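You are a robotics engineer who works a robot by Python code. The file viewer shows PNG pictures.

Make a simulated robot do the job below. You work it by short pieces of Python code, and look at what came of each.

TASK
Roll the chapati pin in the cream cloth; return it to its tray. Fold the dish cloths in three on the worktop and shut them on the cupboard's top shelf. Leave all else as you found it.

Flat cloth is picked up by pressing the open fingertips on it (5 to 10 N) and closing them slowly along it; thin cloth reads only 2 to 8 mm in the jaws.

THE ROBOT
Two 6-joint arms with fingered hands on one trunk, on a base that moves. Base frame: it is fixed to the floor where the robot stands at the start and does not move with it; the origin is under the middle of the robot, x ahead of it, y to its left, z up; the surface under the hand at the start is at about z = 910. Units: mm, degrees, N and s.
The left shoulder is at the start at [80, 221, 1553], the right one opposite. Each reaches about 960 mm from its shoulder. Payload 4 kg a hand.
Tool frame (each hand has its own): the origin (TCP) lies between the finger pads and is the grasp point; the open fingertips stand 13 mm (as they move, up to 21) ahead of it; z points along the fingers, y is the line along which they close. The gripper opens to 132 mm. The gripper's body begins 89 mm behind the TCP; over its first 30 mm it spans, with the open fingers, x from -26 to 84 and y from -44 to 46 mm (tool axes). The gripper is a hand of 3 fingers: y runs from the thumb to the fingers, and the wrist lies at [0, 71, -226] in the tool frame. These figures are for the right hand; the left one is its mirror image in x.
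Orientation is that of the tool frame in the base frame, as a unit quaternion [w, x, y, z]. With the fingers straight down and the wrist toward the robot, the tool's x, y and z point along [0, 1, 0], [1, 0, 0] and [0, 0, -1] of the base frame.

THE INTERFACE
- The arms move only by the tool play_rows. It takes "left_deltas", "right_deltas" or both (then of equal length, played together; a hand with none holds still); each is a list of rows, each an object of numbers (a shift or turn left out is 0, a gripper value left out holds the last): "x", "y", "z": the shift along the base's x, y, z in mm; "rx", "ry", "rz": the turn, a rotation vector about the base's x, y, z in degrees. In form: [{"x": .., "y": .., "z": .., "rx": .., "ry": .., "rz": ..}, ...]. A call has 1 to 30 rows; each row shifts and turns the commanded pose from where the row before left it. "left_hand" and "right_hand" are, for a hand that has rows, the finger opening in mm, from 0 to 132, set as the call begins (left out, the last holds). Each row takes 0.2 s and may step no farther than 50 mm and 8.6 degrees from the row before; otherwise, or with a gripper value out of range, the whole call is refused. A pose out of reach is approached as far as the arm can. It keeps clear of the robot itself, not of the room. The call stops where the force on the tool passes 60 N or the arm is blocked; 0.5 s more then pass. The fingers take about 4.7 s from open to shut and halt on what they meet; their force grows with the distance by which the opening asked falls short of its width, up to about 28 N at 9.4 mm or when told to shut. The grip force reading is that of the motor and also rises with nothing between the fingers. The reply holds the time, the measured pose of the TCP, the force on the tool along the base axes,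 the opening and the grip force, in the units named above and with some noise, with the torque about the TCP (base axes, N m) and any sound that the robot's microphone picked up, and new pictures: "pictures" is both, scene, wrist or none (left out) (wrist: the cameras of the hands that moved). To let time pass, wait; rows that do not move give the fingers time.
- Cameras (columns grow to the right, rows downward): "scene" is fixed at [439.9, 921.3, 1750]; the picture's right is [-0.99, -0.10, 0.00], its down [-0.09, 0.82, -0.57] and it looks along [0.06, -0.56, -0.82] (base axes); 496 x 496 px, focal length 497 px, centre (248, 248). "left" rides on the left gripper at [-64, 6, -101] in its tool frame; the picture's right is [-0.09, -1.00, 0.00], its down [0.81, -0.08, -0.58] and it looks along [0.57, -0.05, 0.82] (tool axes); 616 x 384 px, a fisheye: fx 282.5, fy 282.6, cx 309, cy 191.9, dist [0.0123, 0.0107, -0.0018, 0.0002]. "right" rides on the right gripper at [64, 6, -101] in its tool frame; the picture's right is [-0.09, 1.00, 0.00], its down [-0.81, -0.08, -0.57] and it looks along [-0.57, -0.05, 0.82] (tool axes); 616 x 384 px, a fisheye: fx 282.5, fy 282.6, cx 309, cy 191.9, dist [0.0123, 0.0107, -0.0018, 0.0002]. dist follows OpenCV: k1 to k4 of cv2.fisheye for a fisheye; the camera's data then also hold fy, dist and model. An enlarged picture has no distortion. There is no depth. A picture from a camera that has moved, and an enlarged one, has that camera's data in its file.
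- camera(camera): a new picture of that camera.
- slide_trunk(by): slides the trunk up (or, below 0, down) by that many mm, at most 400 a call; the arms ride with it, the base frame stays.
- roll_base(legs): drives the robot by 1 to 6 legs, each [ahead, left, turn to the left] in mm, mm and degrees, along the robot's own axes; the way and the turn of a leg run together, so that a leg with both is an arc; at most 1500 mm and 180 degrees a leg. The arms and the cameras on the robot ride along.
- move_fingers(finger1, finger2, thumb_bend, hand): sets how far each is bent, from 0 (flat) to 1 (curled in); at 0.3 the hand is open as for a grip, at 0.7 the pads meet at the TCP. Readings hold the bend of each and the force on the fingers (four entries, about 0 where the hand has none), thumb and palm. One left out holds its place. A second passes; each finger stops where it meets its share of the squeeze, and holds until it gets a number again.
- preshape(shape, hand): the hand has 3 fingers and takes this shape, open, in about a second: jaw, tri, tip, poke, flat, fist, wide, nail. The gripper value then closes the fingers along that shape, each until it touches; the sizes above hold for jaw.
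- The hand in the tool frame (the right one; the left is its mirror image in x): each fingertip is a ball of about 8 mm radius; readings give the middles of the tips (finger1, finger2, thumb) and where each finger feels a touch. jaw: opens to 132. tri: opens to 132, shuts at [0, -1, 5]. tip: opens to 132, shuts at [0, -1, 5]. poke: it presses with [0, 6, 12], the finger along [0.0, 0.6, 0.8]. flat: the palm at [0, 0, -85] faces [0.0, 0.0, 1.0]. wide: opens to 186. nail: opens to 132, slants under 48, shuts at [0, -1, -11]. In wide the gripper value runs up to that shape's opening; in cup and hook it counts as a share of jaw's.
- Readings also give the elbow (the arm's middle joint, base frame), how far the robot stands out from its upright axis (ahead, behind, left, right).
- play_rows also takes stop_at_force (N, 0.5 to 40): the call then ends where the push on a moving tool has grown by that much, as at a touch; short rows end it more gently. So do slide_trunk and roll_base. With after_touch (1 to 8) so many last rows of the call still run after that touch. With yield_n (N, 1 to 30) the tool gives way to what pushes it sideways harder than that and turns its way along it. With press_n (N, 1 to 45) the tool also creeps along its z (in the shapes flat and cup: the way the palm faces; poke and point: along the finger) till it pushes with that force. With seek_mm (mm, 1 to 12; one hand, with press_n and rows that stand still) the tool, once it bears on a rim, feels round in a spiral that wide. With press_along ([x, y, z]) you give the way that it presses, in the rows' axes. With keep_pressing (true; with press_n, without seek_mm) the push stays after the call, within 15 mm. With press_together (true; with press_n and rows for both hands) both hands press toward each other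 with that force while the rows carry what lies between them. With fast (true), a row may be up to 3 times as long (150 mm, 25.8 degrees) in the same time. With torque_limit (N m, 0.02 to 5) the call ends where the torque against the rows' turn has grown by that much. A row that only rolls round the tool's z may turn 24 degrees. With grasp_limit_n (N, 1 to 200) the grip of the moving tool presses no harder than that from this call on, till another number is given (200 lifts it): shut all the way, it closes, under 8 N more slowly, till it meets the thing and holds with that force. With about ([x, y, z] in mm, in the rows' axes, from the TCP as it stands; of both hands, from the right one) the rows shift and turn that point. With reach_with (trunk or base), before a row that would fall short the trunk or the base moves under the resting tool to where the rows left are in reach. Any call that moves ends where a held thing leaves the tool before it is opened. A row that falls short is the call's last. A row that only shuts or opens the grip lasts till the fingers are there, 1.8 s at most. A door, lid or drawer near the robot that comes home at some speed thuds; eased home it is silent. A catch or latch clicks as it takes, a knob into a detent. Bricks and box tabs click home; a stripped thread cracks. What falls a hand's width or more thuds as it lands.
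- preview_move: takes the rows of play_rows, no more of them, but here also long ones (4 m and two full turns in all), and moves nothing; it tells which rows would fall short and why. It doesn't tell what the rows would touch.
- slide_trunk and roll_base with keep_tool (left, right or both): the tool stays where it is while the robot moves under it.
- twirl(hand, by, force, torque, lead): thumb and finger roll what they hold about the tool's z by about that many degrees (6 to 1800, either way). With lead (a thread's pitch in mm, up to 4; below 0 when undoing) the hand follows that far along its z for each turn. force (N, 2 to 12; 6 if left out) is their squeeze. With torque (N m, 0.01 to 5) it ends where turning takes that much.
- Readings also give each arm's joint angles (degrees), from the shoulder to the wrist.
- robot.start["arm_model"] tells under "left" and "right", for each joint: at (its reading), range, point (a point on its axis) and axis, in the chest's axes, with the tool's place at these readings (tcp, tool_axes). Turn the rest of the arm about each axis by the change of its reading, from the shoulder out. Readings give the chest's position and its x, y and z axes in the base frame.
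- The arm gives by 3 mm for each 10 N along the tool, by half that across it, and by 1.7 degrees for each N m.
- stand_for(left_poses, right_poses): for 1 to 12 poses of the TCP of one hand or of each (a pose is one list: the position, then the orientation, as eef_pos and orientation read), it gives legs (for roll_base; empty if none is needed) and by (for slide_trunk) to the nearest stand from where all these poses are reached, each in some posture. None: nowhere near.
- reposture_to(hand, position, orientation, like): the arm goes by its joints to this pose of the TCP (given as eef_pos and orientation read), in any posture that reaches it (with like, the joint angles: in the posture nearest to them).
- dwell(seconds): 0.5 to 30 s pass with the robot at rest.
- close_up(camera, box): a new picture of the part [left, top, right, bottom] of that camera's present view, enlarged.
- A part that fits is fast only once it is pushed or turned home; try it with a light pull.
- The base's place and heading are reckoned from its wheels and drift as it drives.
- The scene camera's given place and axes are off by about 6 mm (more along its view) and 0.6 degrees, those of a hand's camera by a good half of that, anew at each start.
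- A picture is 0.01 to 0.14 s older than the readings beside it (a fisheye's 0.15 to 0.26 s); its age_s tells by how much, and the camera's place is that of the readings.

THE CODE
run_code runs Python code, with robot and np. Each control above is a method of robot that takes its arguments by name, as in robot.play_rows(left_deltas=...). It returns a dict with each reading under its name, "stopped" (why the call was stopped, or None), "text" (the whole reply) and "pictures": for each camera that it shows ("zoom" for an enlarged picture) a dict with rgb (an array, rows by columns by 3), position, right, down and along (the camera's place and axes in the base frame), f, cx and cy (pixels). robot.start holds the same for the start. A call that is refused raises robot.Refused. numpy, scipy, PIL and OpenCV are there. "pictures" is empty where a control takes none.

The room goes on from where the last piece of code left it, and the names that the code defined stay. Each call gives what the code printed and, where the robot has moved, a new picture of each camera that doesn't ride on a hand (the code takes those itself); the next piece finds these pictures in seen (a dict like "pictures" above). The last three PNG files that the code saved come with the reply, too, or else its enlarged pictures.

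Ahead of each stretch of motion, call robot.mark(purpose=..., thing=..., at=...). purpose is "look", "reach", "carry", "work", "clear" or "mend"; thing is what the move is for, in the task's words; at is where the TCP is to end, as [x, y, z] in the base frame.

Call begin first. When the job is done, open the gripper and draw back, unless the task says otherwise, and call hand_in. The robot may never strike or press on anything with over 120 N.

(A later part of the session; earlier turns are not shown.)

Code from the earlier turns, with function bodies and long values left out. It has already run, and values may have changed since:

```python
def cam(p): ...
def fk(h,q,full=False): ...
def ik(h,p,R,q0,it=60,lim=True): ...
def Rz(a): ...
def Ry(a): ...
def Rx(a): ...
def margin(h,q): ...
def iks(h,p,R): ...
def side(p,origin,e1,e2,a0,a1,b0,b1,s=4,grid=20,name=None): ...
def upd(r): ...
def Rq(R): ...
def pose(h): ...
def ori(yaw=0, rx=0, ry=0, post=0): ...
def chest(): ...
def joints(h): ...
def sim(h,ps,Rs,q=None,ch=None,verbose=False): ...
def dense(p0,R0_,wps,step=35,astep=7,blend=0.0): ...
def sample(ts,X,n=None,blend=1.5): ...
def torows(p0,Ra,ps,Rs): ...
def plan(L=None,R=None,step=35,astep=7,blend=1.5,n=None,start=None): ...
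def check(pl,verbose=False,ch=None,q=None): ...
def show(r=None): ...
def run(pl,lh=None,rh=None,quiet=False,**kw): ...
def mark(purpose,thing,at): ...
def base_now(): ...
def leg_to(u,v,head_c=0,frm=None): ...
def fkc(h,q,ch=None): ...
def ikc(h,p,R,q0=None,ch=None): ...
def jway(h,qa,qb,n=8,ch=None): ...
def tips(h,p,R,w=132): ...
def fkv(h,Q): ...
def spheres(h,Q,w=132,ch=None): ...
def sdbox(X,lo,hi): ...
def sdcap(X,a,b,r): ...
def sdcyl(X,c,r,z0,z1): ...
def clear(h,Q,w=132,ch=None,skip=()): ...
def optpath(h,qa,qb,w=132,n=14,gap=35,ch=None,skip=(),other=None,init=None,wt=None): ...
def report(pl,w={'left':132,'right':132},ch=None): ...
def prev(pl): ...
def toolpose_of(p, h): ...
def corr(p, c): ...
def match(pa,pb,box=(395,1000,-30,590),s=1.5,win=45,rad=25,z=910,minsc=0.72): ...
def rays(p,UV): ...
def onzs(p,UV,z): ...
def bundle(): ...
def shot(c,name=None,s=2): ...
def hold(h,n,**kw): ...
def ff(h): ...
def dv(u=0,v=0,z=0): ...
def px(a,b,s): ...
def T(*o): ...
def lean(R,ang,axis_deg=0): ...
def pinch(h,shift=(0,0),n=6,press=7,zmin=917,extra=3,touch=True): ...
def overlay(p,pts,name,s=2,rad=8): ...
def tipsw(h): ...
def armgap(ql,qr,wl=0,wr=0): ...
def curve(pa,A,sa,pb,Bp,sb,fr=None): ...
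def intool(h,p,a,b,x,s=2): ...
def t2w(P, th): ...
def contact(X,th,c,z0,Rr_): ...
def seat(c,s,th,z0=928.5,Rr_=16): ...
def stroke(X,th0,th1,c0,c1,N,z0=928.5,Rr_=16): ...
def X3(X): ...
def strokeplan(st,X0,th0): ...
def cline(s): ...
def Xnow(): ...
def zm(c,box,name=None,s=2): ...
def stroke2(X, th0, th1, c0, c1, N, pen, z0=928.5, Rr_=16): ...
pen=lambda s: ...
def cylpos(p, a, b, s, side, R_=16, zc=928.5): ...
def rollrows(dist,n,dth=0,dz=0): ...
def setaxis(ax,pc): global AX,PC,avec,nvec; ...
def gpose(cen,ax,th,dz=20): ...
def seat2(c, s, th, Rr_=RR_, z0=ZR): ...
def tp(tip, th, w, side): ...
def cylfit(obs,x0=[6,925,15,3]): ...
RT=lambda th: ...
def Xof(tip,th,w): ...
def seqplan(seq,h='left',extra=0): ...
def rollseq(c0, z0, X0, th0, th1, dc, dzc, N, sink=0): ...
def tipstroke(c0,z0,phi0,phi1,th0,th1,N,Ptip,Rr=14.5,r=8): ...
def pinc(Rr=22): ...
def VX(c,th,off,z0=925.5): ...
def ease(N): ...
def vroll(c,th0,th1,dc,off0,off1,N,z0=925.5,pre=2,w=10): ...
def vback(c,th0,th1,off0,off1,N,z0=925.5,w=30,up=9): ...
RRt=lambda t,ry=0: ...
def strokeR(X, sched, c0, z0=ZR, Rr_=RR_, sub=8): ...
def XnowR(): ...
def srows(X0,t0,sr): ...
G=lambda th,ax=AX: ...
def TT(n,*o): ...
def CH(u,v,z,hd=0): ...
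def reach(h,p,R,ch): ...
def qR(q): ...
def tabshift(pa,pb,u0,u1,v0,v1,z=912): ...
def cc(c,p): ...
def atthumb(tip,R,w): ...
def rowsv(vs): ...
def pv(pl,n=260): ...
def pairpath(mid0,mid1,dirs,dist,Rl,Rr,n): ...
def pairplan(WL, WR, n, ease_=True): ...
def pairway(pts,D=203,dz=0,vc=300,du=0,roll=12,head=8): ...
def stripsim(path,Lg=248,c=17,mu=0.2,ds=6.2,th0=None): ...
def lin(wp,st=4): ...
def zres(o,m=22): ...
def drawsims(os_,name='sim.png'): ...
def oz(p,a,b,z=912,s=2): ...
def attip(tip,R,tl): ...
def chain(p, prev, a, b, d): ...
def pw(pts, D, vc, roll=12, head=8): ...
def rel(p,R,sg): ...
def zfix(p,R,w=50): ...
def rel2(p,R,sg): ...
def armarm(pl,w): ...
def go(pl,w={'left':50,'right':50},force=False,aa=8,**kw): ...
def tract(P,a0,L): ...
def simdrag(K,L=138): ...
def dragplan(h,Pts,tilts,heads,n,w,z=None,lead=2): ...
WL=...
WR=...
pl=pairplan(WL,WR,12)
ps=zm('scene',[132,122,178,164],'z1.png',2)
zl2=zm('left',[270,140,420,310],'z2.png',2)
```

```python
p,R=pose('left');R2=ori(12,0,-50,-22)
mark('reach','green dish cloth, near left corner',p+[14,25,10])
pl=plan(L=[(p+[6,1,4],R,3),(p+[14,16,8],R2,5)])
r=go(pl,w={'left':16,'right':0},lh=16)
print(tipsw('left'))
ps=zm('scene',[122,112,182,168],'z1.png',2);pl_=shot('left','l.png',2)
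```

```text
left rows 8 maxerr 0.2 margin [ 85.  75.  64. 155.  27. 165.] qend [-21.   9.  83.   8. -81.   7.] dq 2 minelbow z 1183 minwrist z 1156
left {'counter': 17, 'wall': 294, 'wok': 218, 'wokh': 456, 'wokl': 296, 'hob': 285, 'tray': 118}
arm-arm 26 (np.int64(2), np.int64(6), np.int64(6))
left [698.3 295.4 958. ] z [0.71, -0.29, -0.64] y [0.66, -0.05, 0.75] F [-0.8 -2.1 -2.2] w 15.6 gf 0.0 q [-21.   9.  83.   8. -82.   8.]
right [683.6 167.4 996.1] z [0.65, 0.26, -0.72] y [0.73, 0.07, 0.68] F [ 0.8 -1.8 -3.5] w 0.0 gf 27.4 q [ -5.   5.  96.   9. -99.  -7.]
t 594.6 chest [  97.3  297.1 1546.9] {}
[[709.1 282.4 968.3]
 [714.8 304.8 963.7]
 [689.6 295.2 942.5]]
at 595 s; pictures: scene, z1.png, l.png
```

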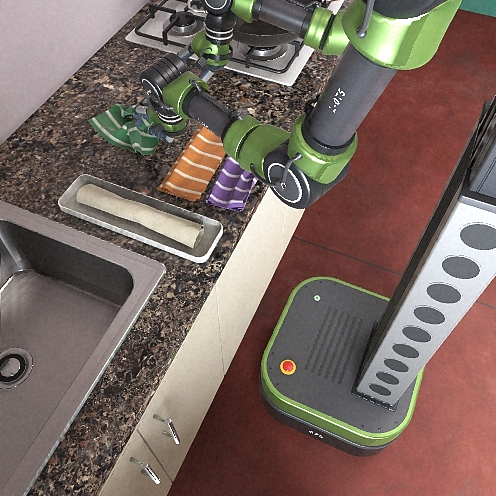

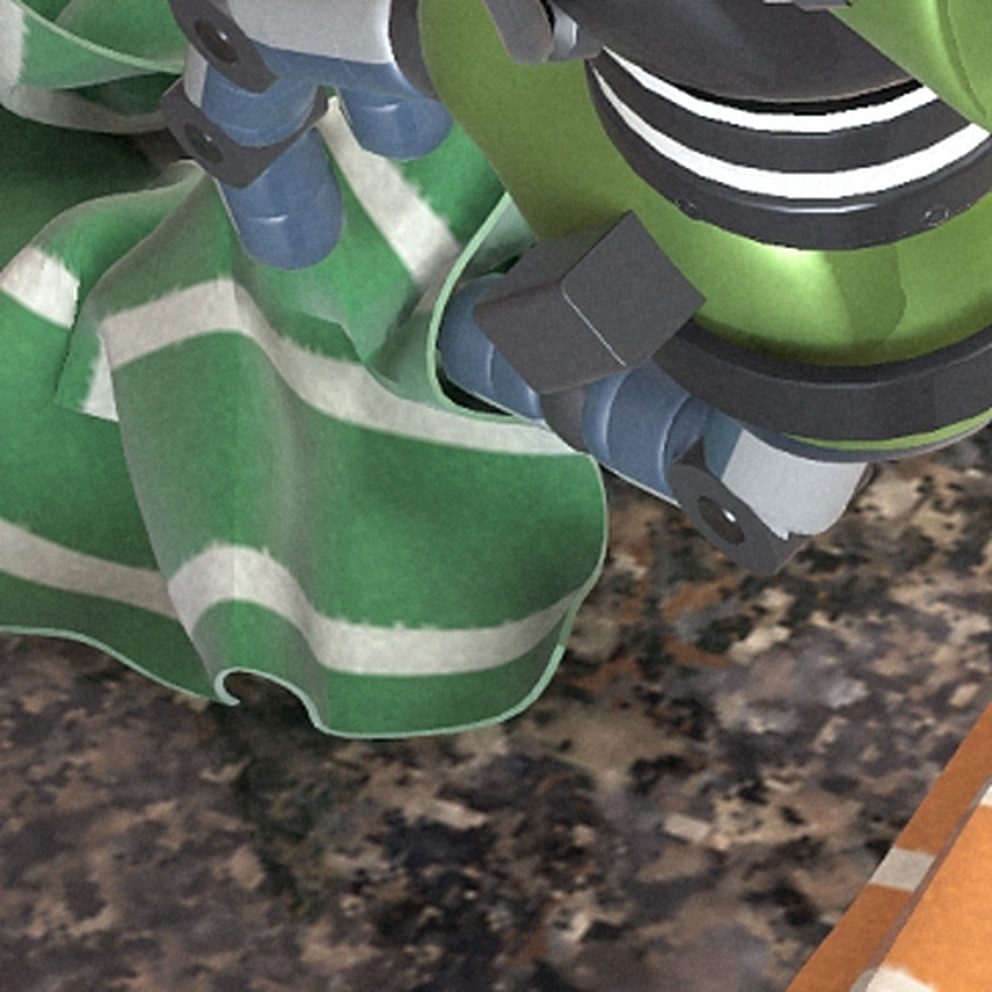

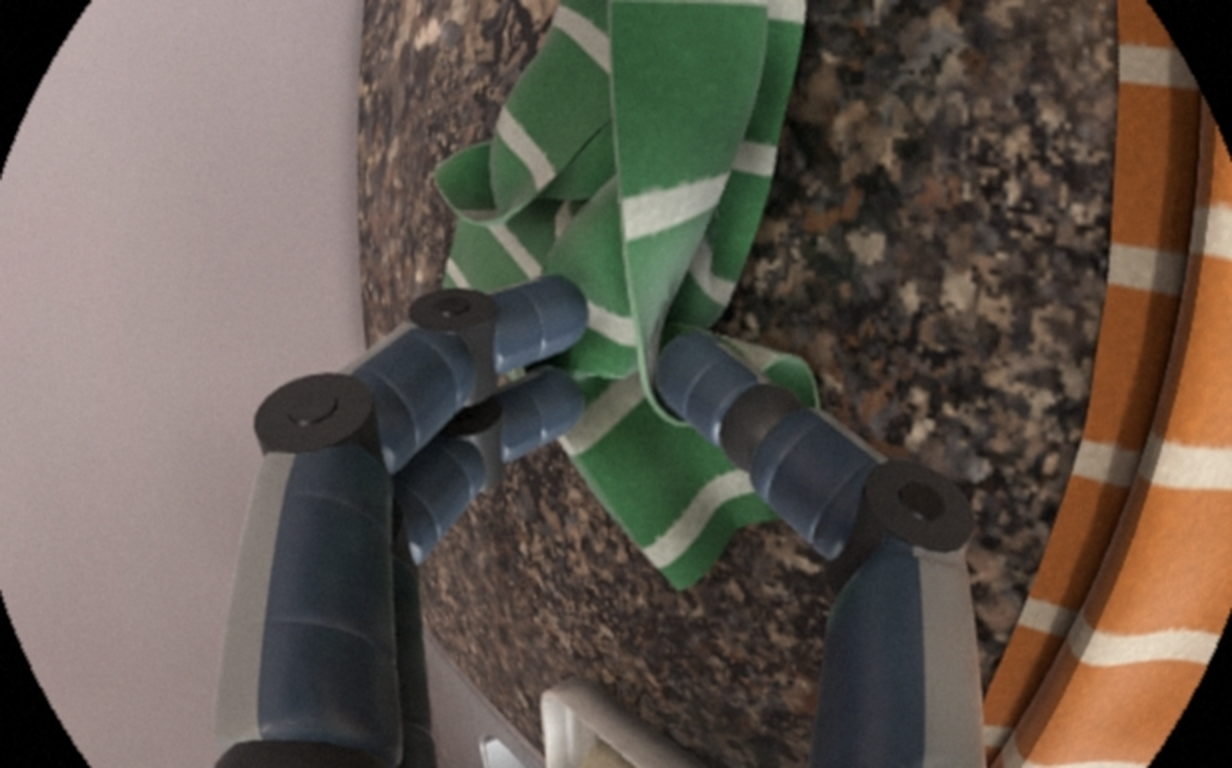

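```python
W=[]
for t,hd,st in (((693,315,941),-18,8),((695,336,939),-13,8)):
    RL=ori(12,0,-50,hd);W.append((atthumb(t,RL,16),RL,st))
pl=plan(L=W)
r=go(pl,w={'left':16,'right':0})
print(tipsw('left'))
ps=zm('scene',[115,115,175,171],'z1.png',2);pl_=shot('left','l.png',2)
```

```text
left rows 7 maxerr 0.1 margin [ 86.  74.  63. 156.  34. 159.] qend [-18.   8.  84.   7. -80.  13.] dq 1 minelbow z 1181 minwrist z 1152
left {'counter': 20, 'wall': 290, 'wok': 231, 'wokh': 470, 'wokl': 304, 'hob': 297, 'tray': 93}
arm-arm 36 (np.int64(0), np.int64(6), np.int64(6))
left [702.4 338.  954.1] z [0.75, -0.17, -0.64] y [0.66, 0.06, 0.75] F [-0.6 -2.4 -2.3] w 15.8 gf 0.1 q [-19.   7.  85.   6. -81.  14.]
right [683.6 167.4 996.1] z [0.65, 0.26, -0.72] y [0.73, 0.07, 0.68] F [ 0.5 -1.7 -3.4] w 0.0 gf 28.1 q [ -5.   5.  96.   9. -99.  -7.]
t 596.5 chest [  97.2  297.1 1546.9] {}
[[715.2 326.8 964.4]
 [717.2 349.9 959.9]
 [693.9 336.4 938.6]]
at 597 s; pictures: scene, z1.png, l.png
```

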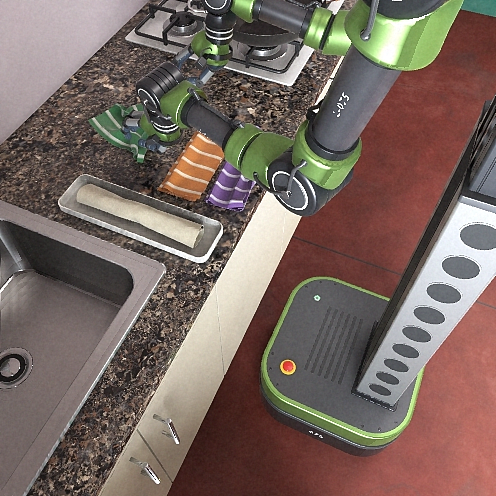

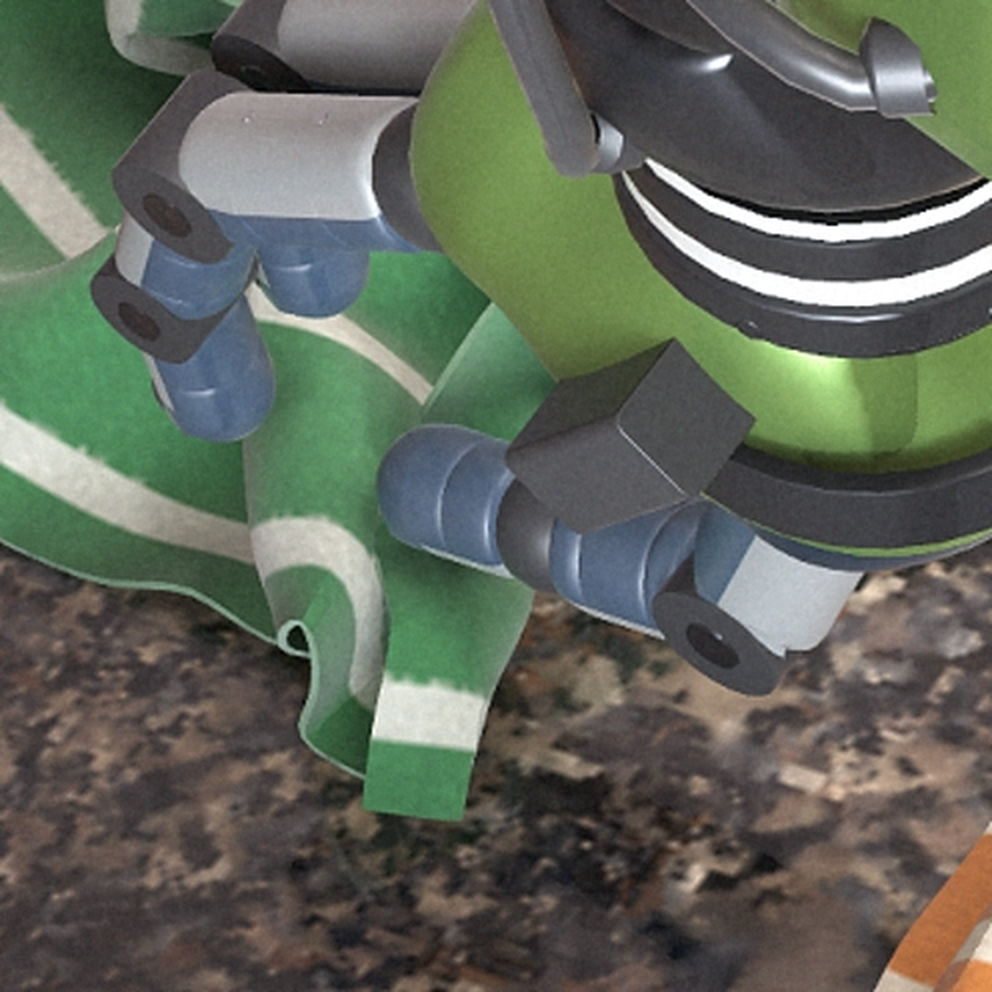

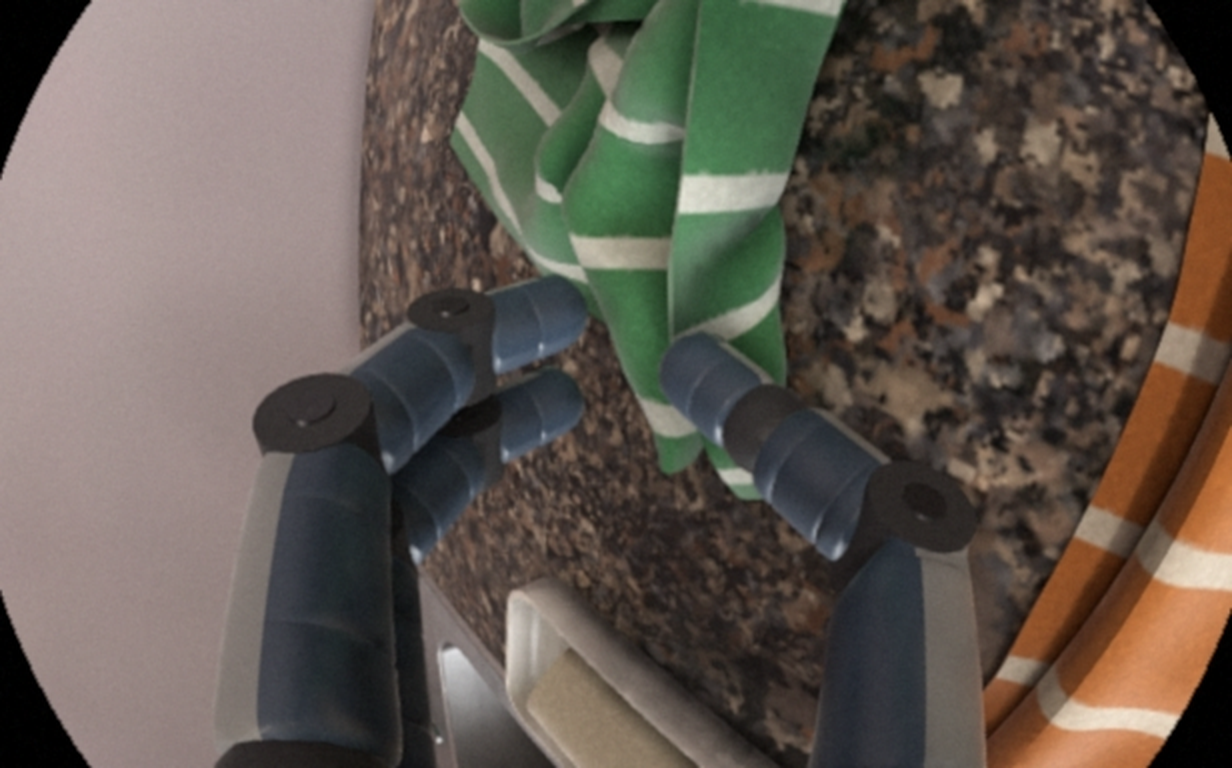

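```python
zl2=zm('left',[270,60,420,270],'z2.png',2)
pr=shot('right','r.png',2)
TT('E',(ps,365,810,2),(pl_,738,497,2))
TT('S2',(ps,418,425,2),(pl_,683,337,2))
print('foldE',oz(ps,462,818,920),'S1edge',oz(ps,378,710,925))
for z_ in(930,940,950,960): print(z_,'S3',oz(pl_,680,195,z_),'S3fold',oz(pl_,783,188,z_))
```

```text
E [685.8 374.5 916.3] [0.3 0.3]
S2 [698.4 328.6 942.1] [1.4 1.4]
foldE [670. 373. 920.] S1edge [688. 364. 925.]
930 S3 [715. 301. 930.] S3fold [688. 293. 930.]
940 S3 [706. 299. 940.] S3fold [682. 293. 940.]
950 S3 [698. 298. 950.] S3fold [676. 292. 950.]
960 S3 [689. 297. 960.] S3fold [670. 292. 960.]
at 597 s; pictures: z2.png, r.png
```

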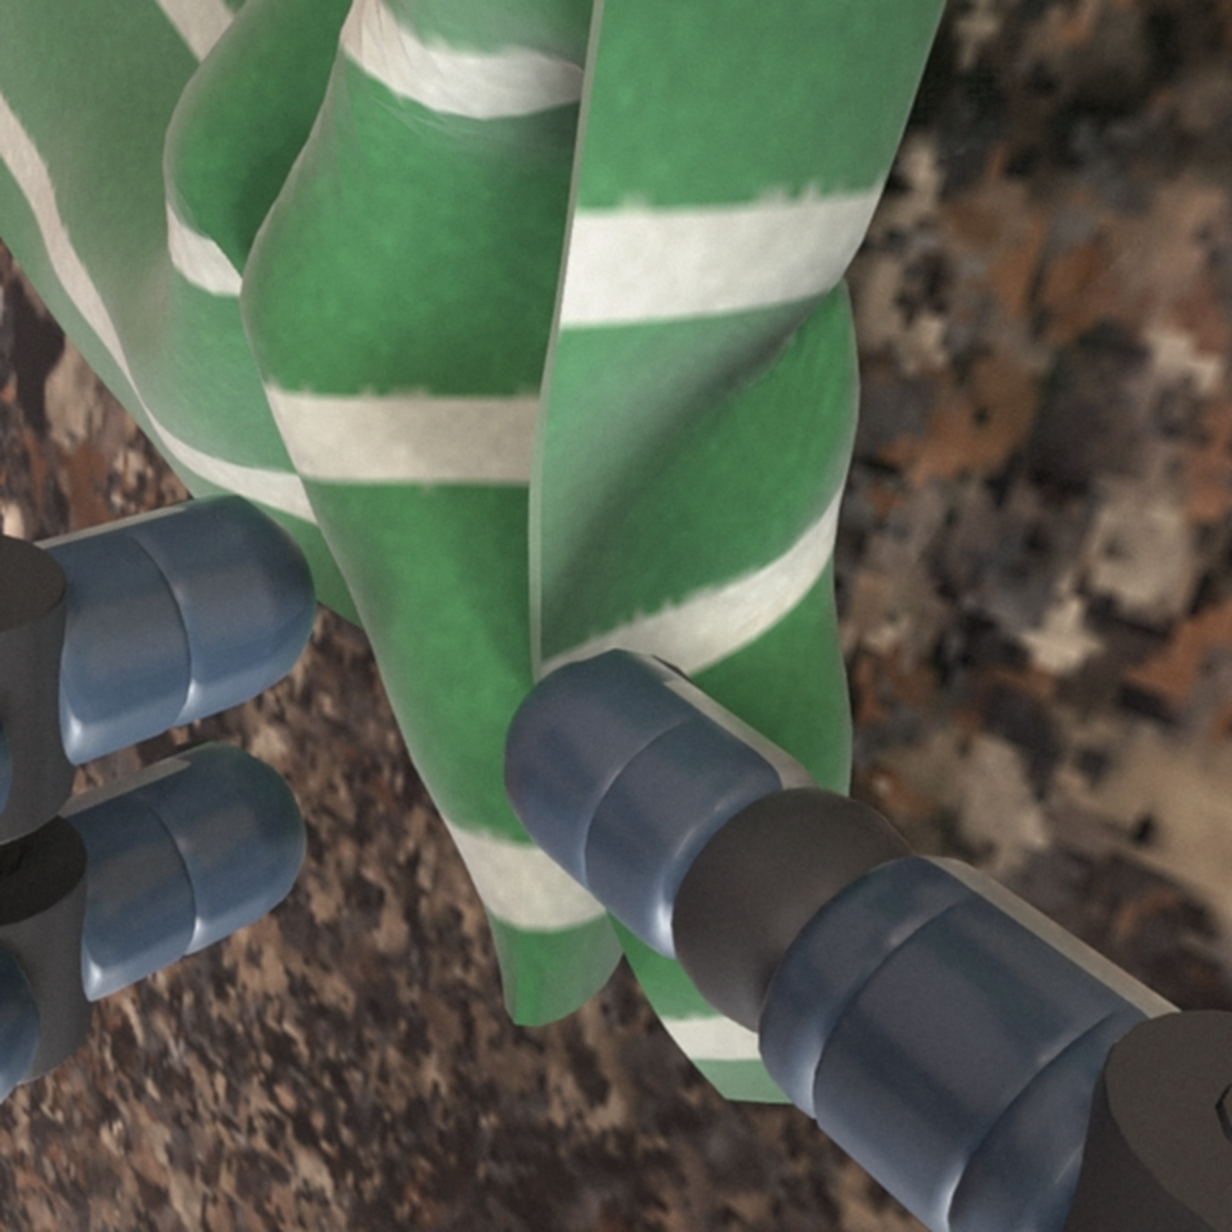

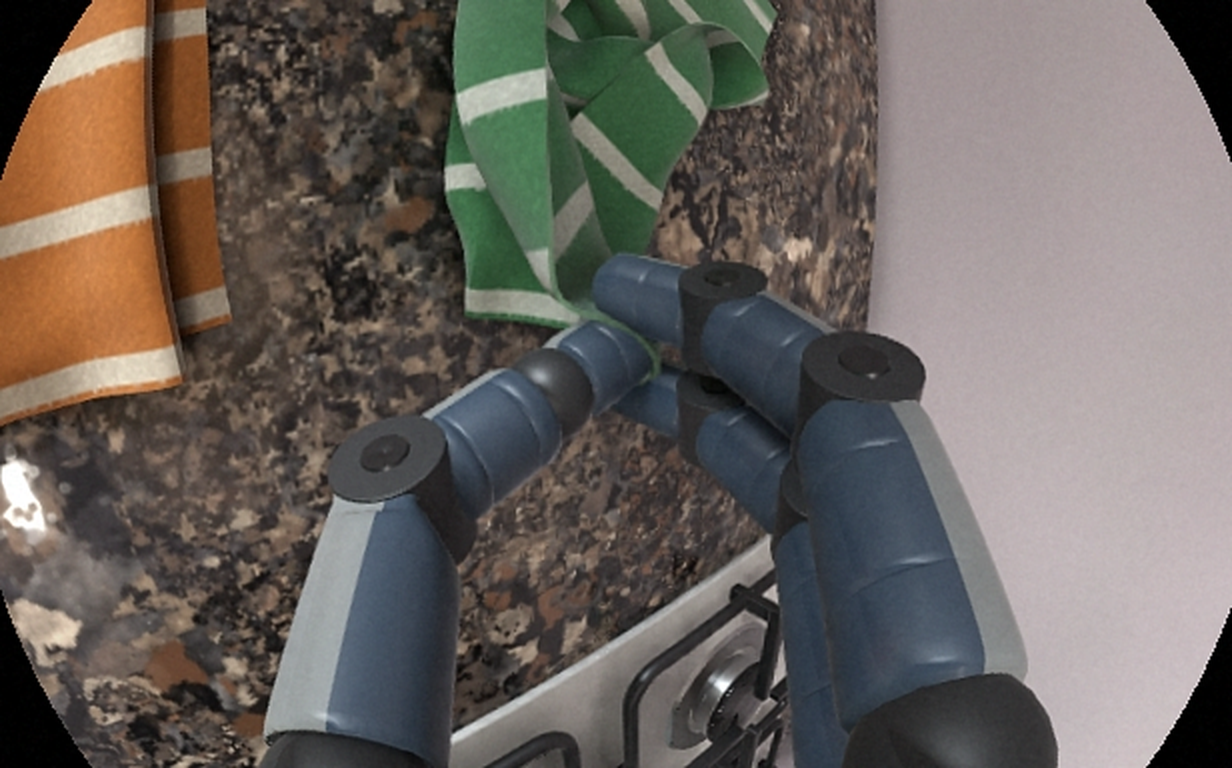

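```python
R1=ori(8,0,-42,-14);R2=ori(4,0,-30,-14)
mark('mend','green dish cloth, near left corner',(690,325,945))
pl=plan(L=[(atthumb((682,331,936),R1,24),R1,6),(atthumb((668,324,929),R2,32),R2,6)])
r=go(pl,w={'left':32,'right':0},lh=32)
print(tipsw('left'))
ps=zm('scene',[115,115,175,171],'z1.png',2);pl_=shot('left','l.png',2)
```

```text
left rows 6 maxerr 0.1 margin [ 86.  74.  63. 158.  14. 159.] qend [ -21.   19.   73.    4. -101.   11.] dq 5 minelbow z 1182 minwrist z 1156
left {'counter': 10, 'wall': 286, 'wok': 236, 'wokh': 480, 'wokl': 300, 'hob': 301, 'tray': 96}
arm-arm 43 (np.int64(5), np.int64(6), np.int64(6))
left [688.4 320.4 944.9] z [0.49, -0.12, -0.86] y [0.85, -0.14, 0.5] F [-0.3 -0.6 -1.4] w 31.8 gf 0.1 q [ -21.   18.   74.    4. -101.   11.]
right [683.8 167.2 995.9] z [0.65, 0.26, -0.71] y [0.72, 0.07, 0.68] F [ 0.5 -2.4 -3. ] w 0.0 gf 27.8 q [ -5.   5.  96.   9. -99.  -7.]
t 598.1 chest [  97.9  296.7 1546.9] {}
[[709.1 304.8 952.7]
 [713.5 328.4 951.5]
 [668.9 323.6 929.2]]
at 598 s; pictures: scene, z1.png, l.png
```

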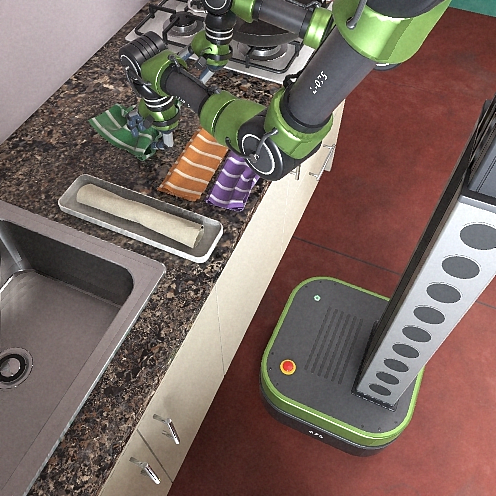

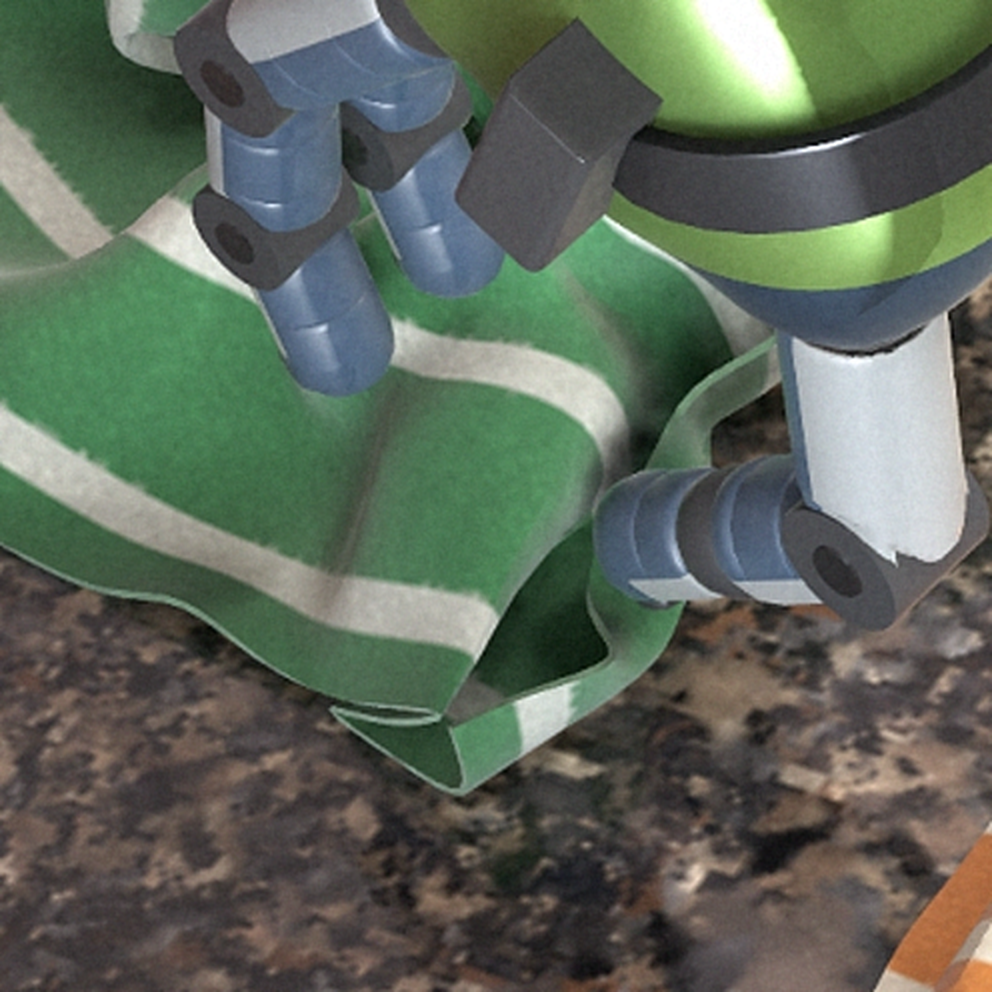

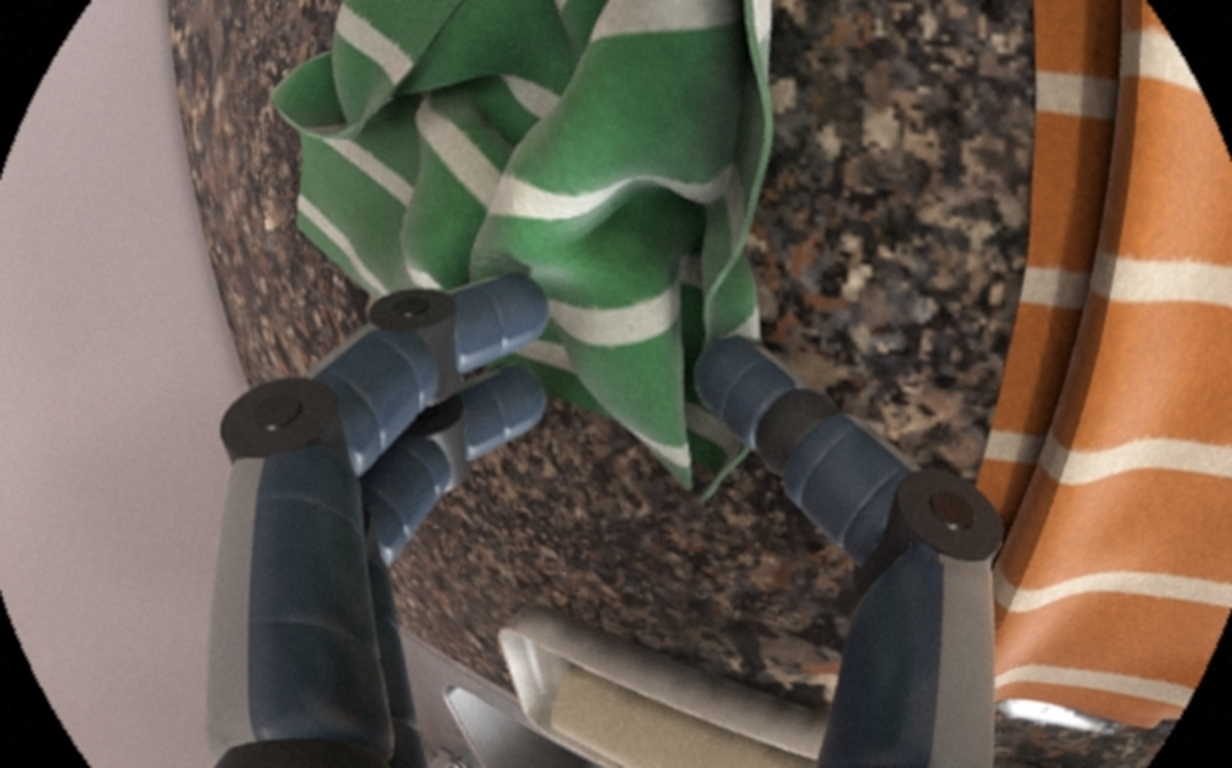

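```python
R2=ori(6,0,-36,-16)
pl=plan(L=[(atthumb((655,322,933),R2,28),R2,6),(atthumb((640,312,930),R2,28),R2,6)],R=[(np.array([672,170,1030.]),ori(-12,0,-46,22),8)])
r=go(pl,w={'left':28,'right':0},lh=28)
print(tipsw('left'))
ps=zm('scene',[115,105,195,175],'z1.png',2);pl_=shot('left','l.png',2);pr=shot('right','r.png',2)
```

```text
left rows 8 maxerr 0.1 margin [ 84.  76.  63. 160.  14. 159.] qend [-23.  10.  84.   4. -97.  13.] dq 3 minelbow z 1185 minwrist z 1170
right rows 8 maxerr 0.0 margin [101.  70.  44. 155.  13. 166.] qend [  -6.    4.  103.    9. -102.   -5.] dq 1 minelbow z 1175 minwrist z 1207
left {'counter': 11, 'wall': 299, 'wok': 228, 'wokh': 461, 'wokl': 301, 'hob': 294, 'tray': 118}
right {'counter': 70, 'wall': 313, 'wok': 80, 'wokh': 266, 'wokl': 173, 'hob': 167, 'tray': 278}
arm-arm 40 (np.int64(0), np.int64(6), np.int64(6))
STOPPED stopped in row 6 (left hand): the held thing left the tool; the commanded pose is now the measured one
left [662.6 314.6 948.4] z [0.56, -0.16, -0.81] y [0.8, -0.12, 0.58] F [-0.3 -0.9 -1.8] w 27.0 gf 0.0 q [-23.  11.  84.   4. -98.  12.]
right [ 674.5  169.5 1023.2] z [0.66, 0.26, -0.7] y [0.71, 0.06, 0.7] F [ 0.4 -2.  -3.6] w 0.0 gf 27.7 q [  -6.    4.  102.    9. -102.   -5.]
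t 599.6 chest [  97.1  296.9 1546.9] {}
[[680.6 299.4 957.8]
 [685.1 322.7 955.3]
 [646.4 316.7 932.2]]
at 600 s; pictures: scene, z1.png, l.png, r.png
```

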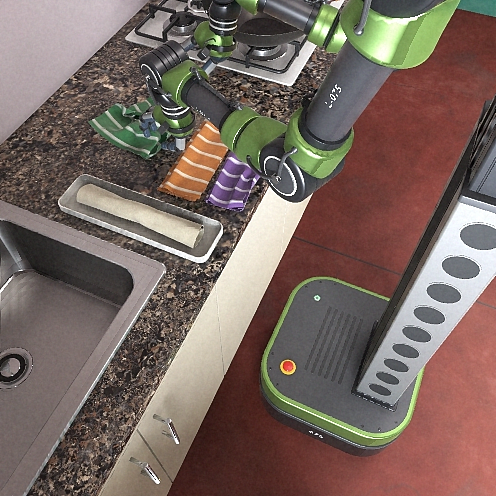

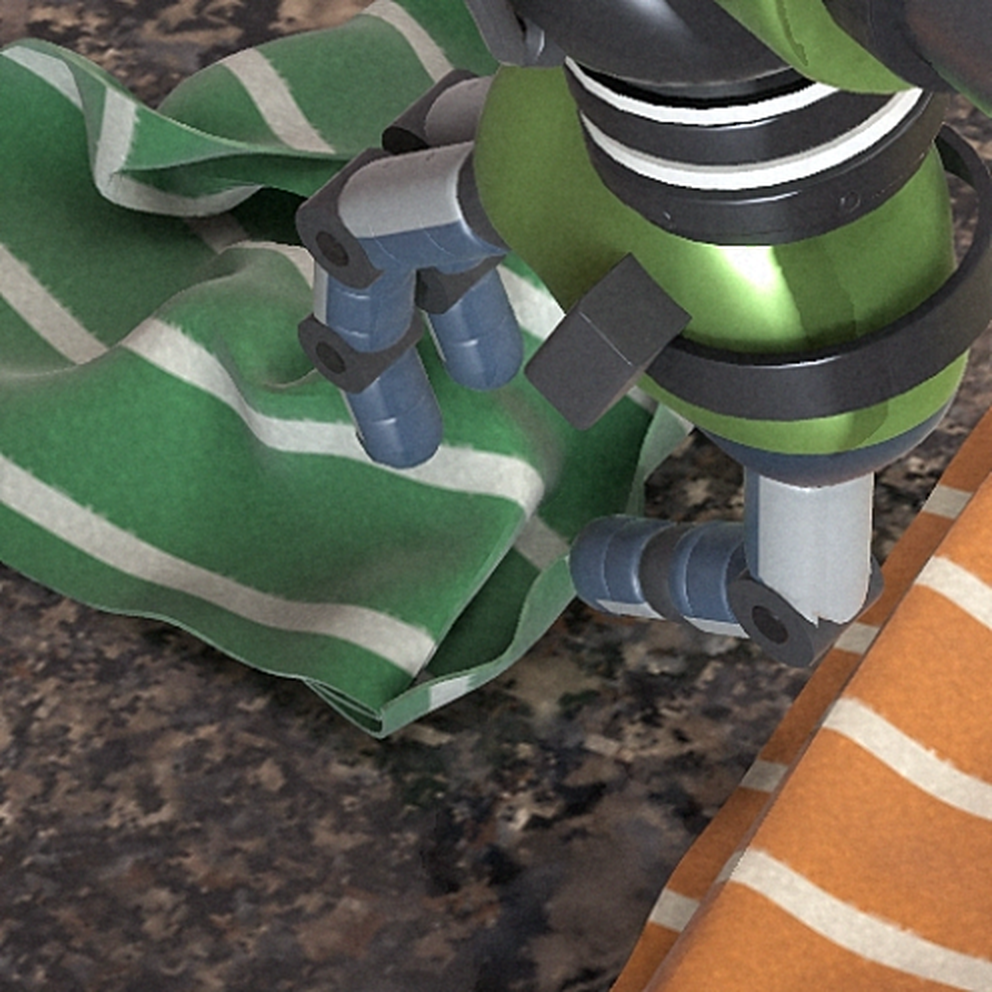

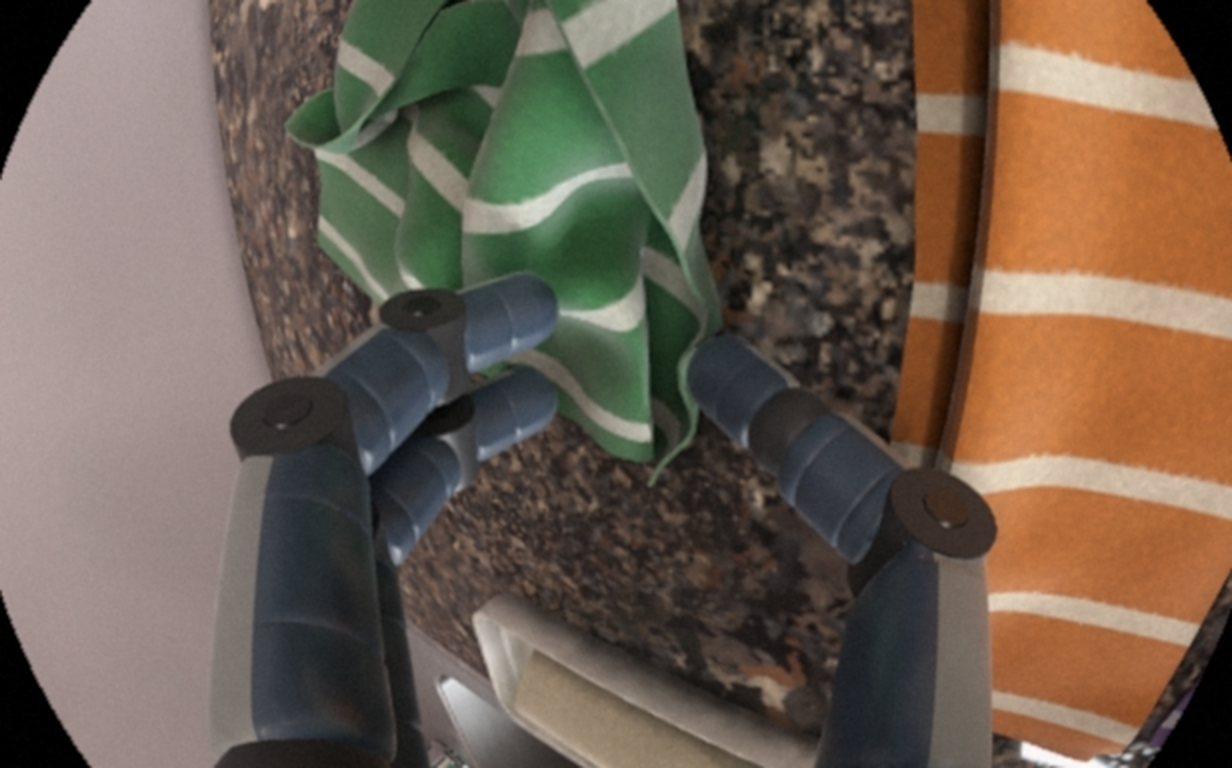

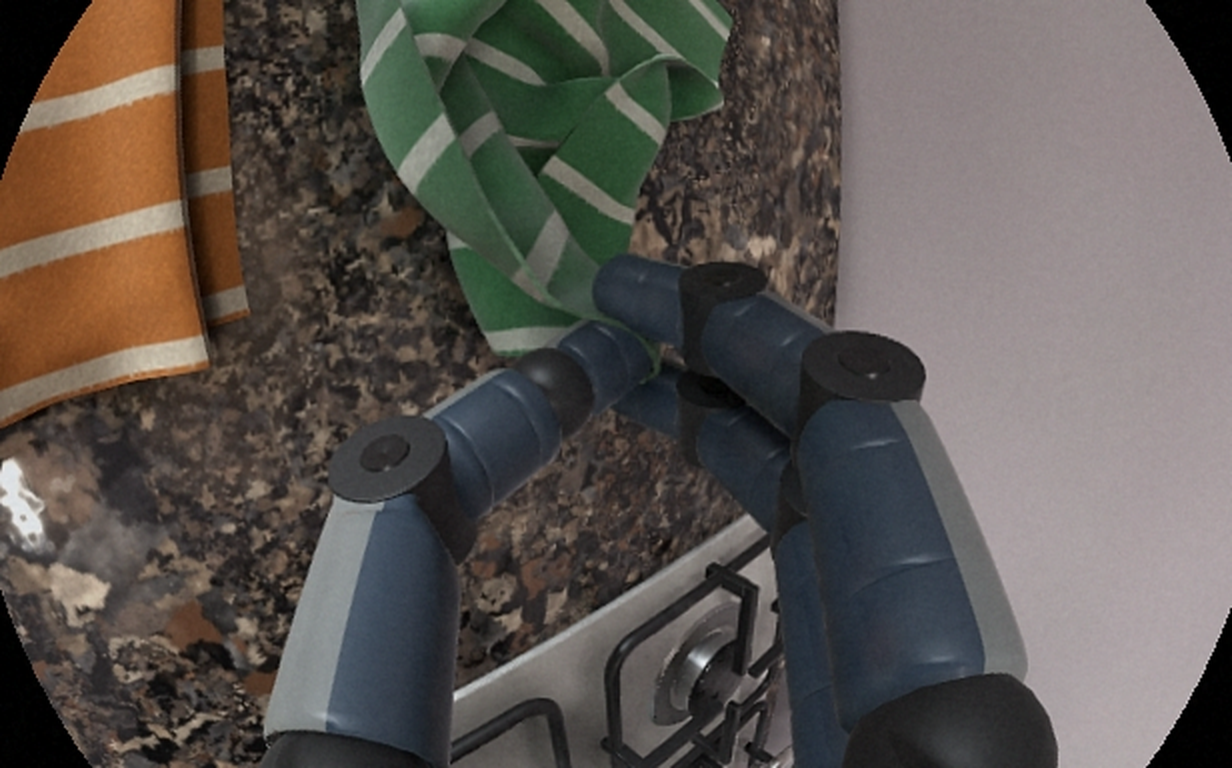

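```python
zl2=zm('left',[280,90,400,260],'z2.png',2);ps2=zm('scene',[138,130,176,166],'z1.png',2)
TT('E',(ps,381,712,2),(pl_,651,485,2))
TT('S1',(ps,447,680,2),(pl_,688,440,2))
TT('S3',(ps,668,412,2),(pl_,676,237,2))
TT('pleatS1',(ps,428,660,2),(pl_,651,432,2))
TT('pleatS2',(ps,537,492,2),(pl_,643,300,2))
```

```text
E [670.  359.8 923.8] [0.1 0.1]
S1 [663.2 344.9 919.5] [2.4 2.4]
S3 [650.6 284.2 942. ] [1. 1.]
pleatS1 [670.5 343.1 922. ] [0.2 0.2]
pleatS2 [668.4 302.9 929.7] [0.6 0.6]
at 600 s; pictures: z2.png, z1.png
```

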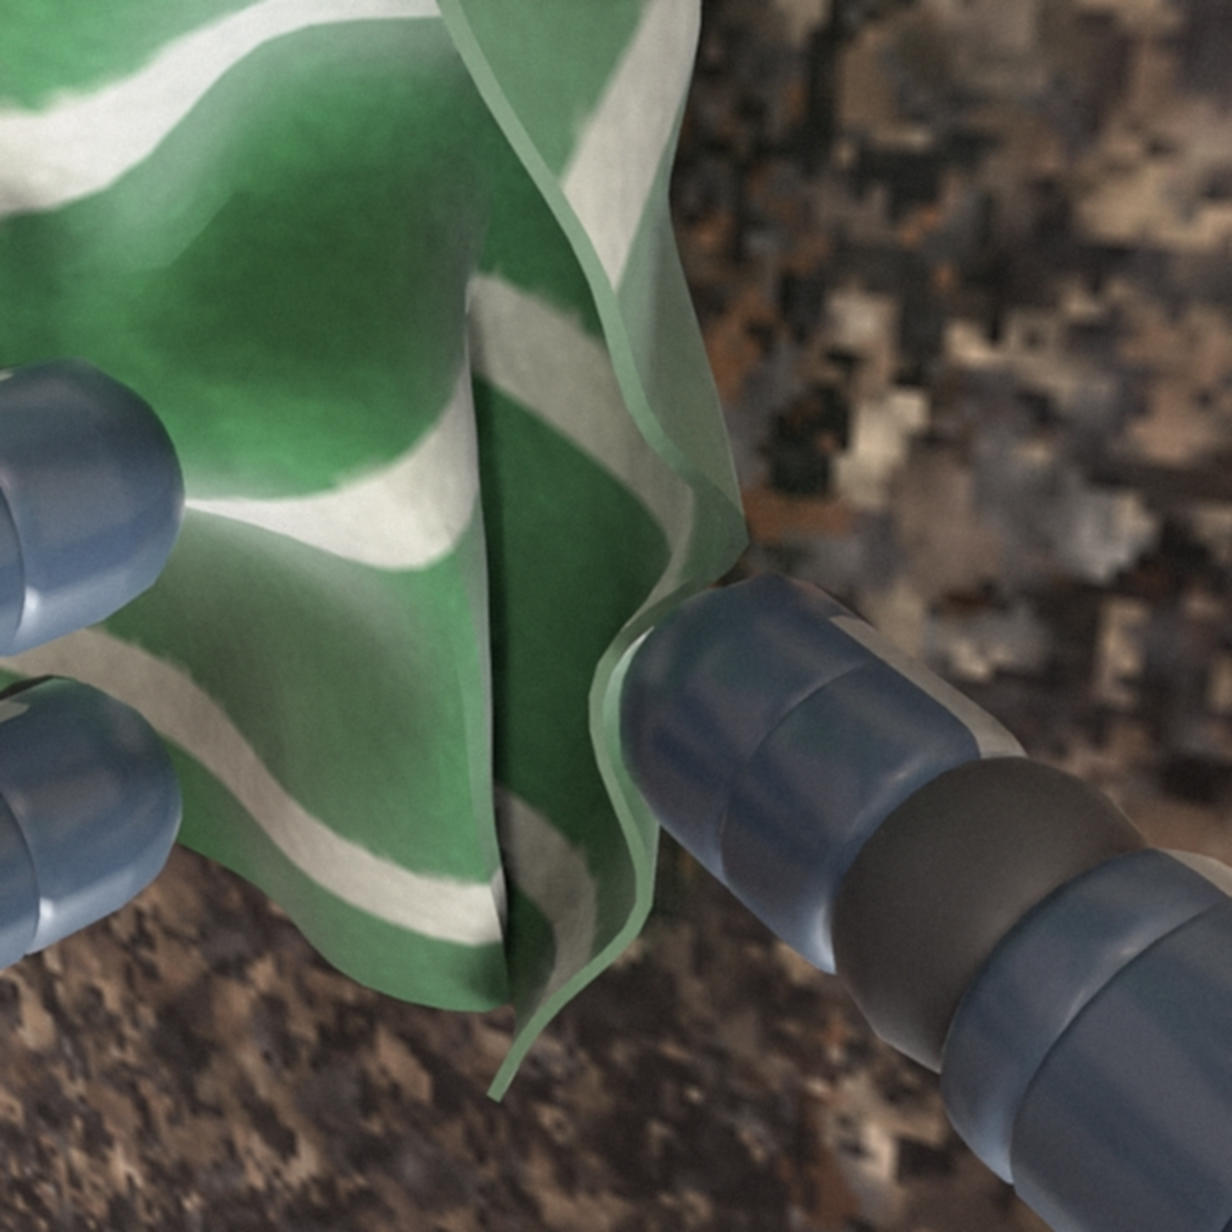

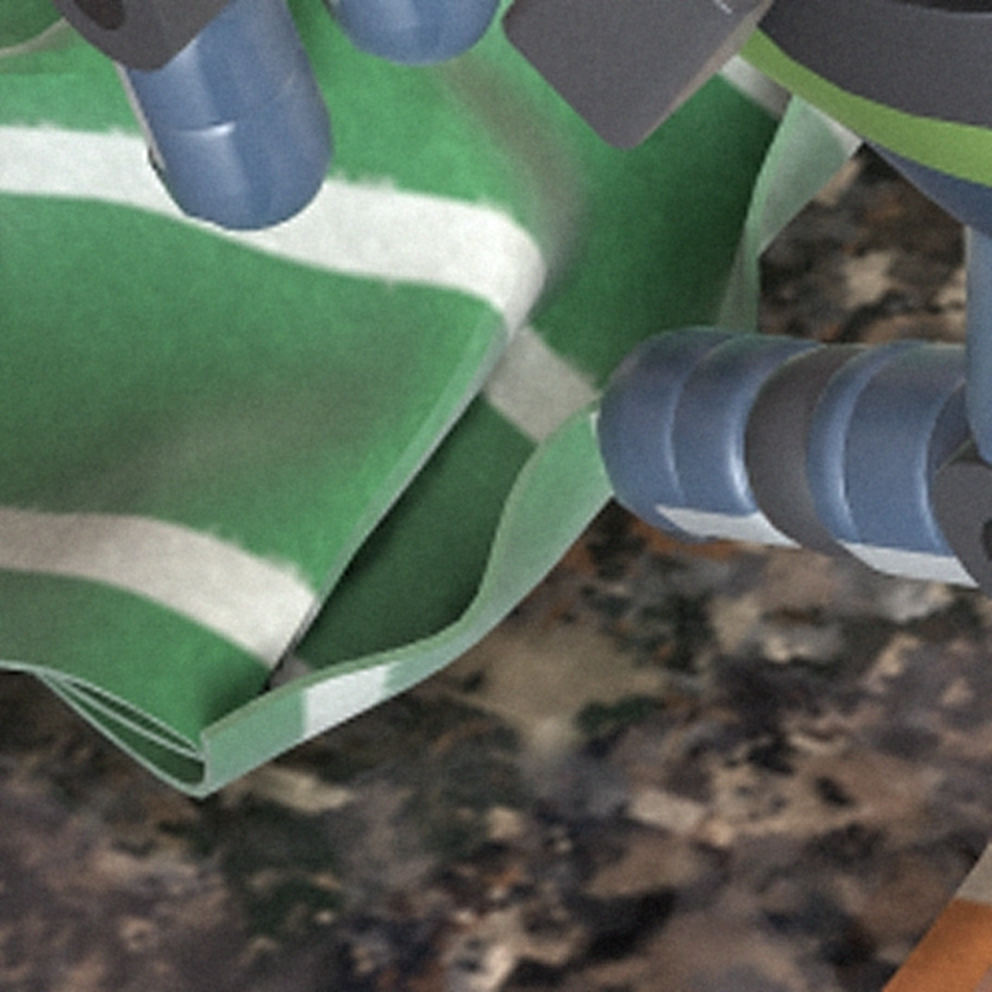

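```python
R2=ori(8,0,-37,-12)
pl=plan(L=[(atthumb((643,306,926),R2,27),R2,5)])
r=go(pl,w={'left':27,'right':0})
zl2=zm('left',[280,90,400,260],'z2.png',2)
p,R=pose('left');d=-R[:,1]*13
rows=rowsv([d*f for f in(.08,.17,.22,.22,.2,.11,0,0)])
r=upd(robot.play_rows(left_deltas=rows,left_hand=0));show(r);ff('left');print(tipsw('left'))
zl3=zm('left',[260,90,400,260],'z3.png',2);ps2=zm('scene',[138,122,182,166],'z1.png',2)
```

```text
left rows 4 maxerr 0.2 margin [ 83.  76.  64. 158.  18. 153.] qend [-24.  10.  82.   6. -94.  19.] dq 3 minelbow z 1186 minwrist z 1165
left {'counter': 7, 'wall': 324, 'wok': 220, 'wokh': 455, 'wokl': 303, 'hob': 285, 'tray': 121}
arm-arm 46 (np.int64(3), np.int64(8), np.int64(6))
left [658.5 306.3 942.2] z [0.59, -0.13, -0.8] y [0.8, -0.03, 0.6] F [-0.1 -0.9 -1.2] w 27.4 gf 0.1 q [-24.  10.  83.   6. -95.  19.]
right [ 674.4  169.7 1022.9] z [0.66, 0.27, -0.7] y [0.71, 0.06, 0.7] F [ 0.7 -1.8 -3.4] w 0.0 gf 28.3 q [  -6.    4.  102.    9. -102.   -5.]
t 601.3 chest [  97.3  296.9 1546.9] {}
left [647.8 306.6 934.6] z [0.59, -0.12, -0.8] y [0.8, -0.03, 0.6] F [-0.1 -1.2 -1.5] w 0.0 gf 28.5 q [-25.   8.  84.   6. -94.  20.]
right [ 674.3  169.7 1023. ] z [0.66, 0.27, -0.7] y [0.71, 0.06, 0.7] F [ 0.7 -1.7 -3.1] w 0.0 gf 27.6 q [  -6.    4.  102.    9. -102.   -5.]
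t 603.3 chest [  97.2  297.  1546.9] {}
left ff [0.0, 0.0, 0.0, 0.1, 0.1, 0.0] tips [[-12.4, -0.7, 3.9], [12.2, -2.7, 5.0], [0.1, -0.4, 2.1]] bend [0.73, 0.74, 0.7]
[[648.3 293.8 932.1]
 [649.7 318.1 928. ]
 [648.7 306.4 932.7]]
at 603 s; pictures: scene, z2.png, z3.png, z1.png
```

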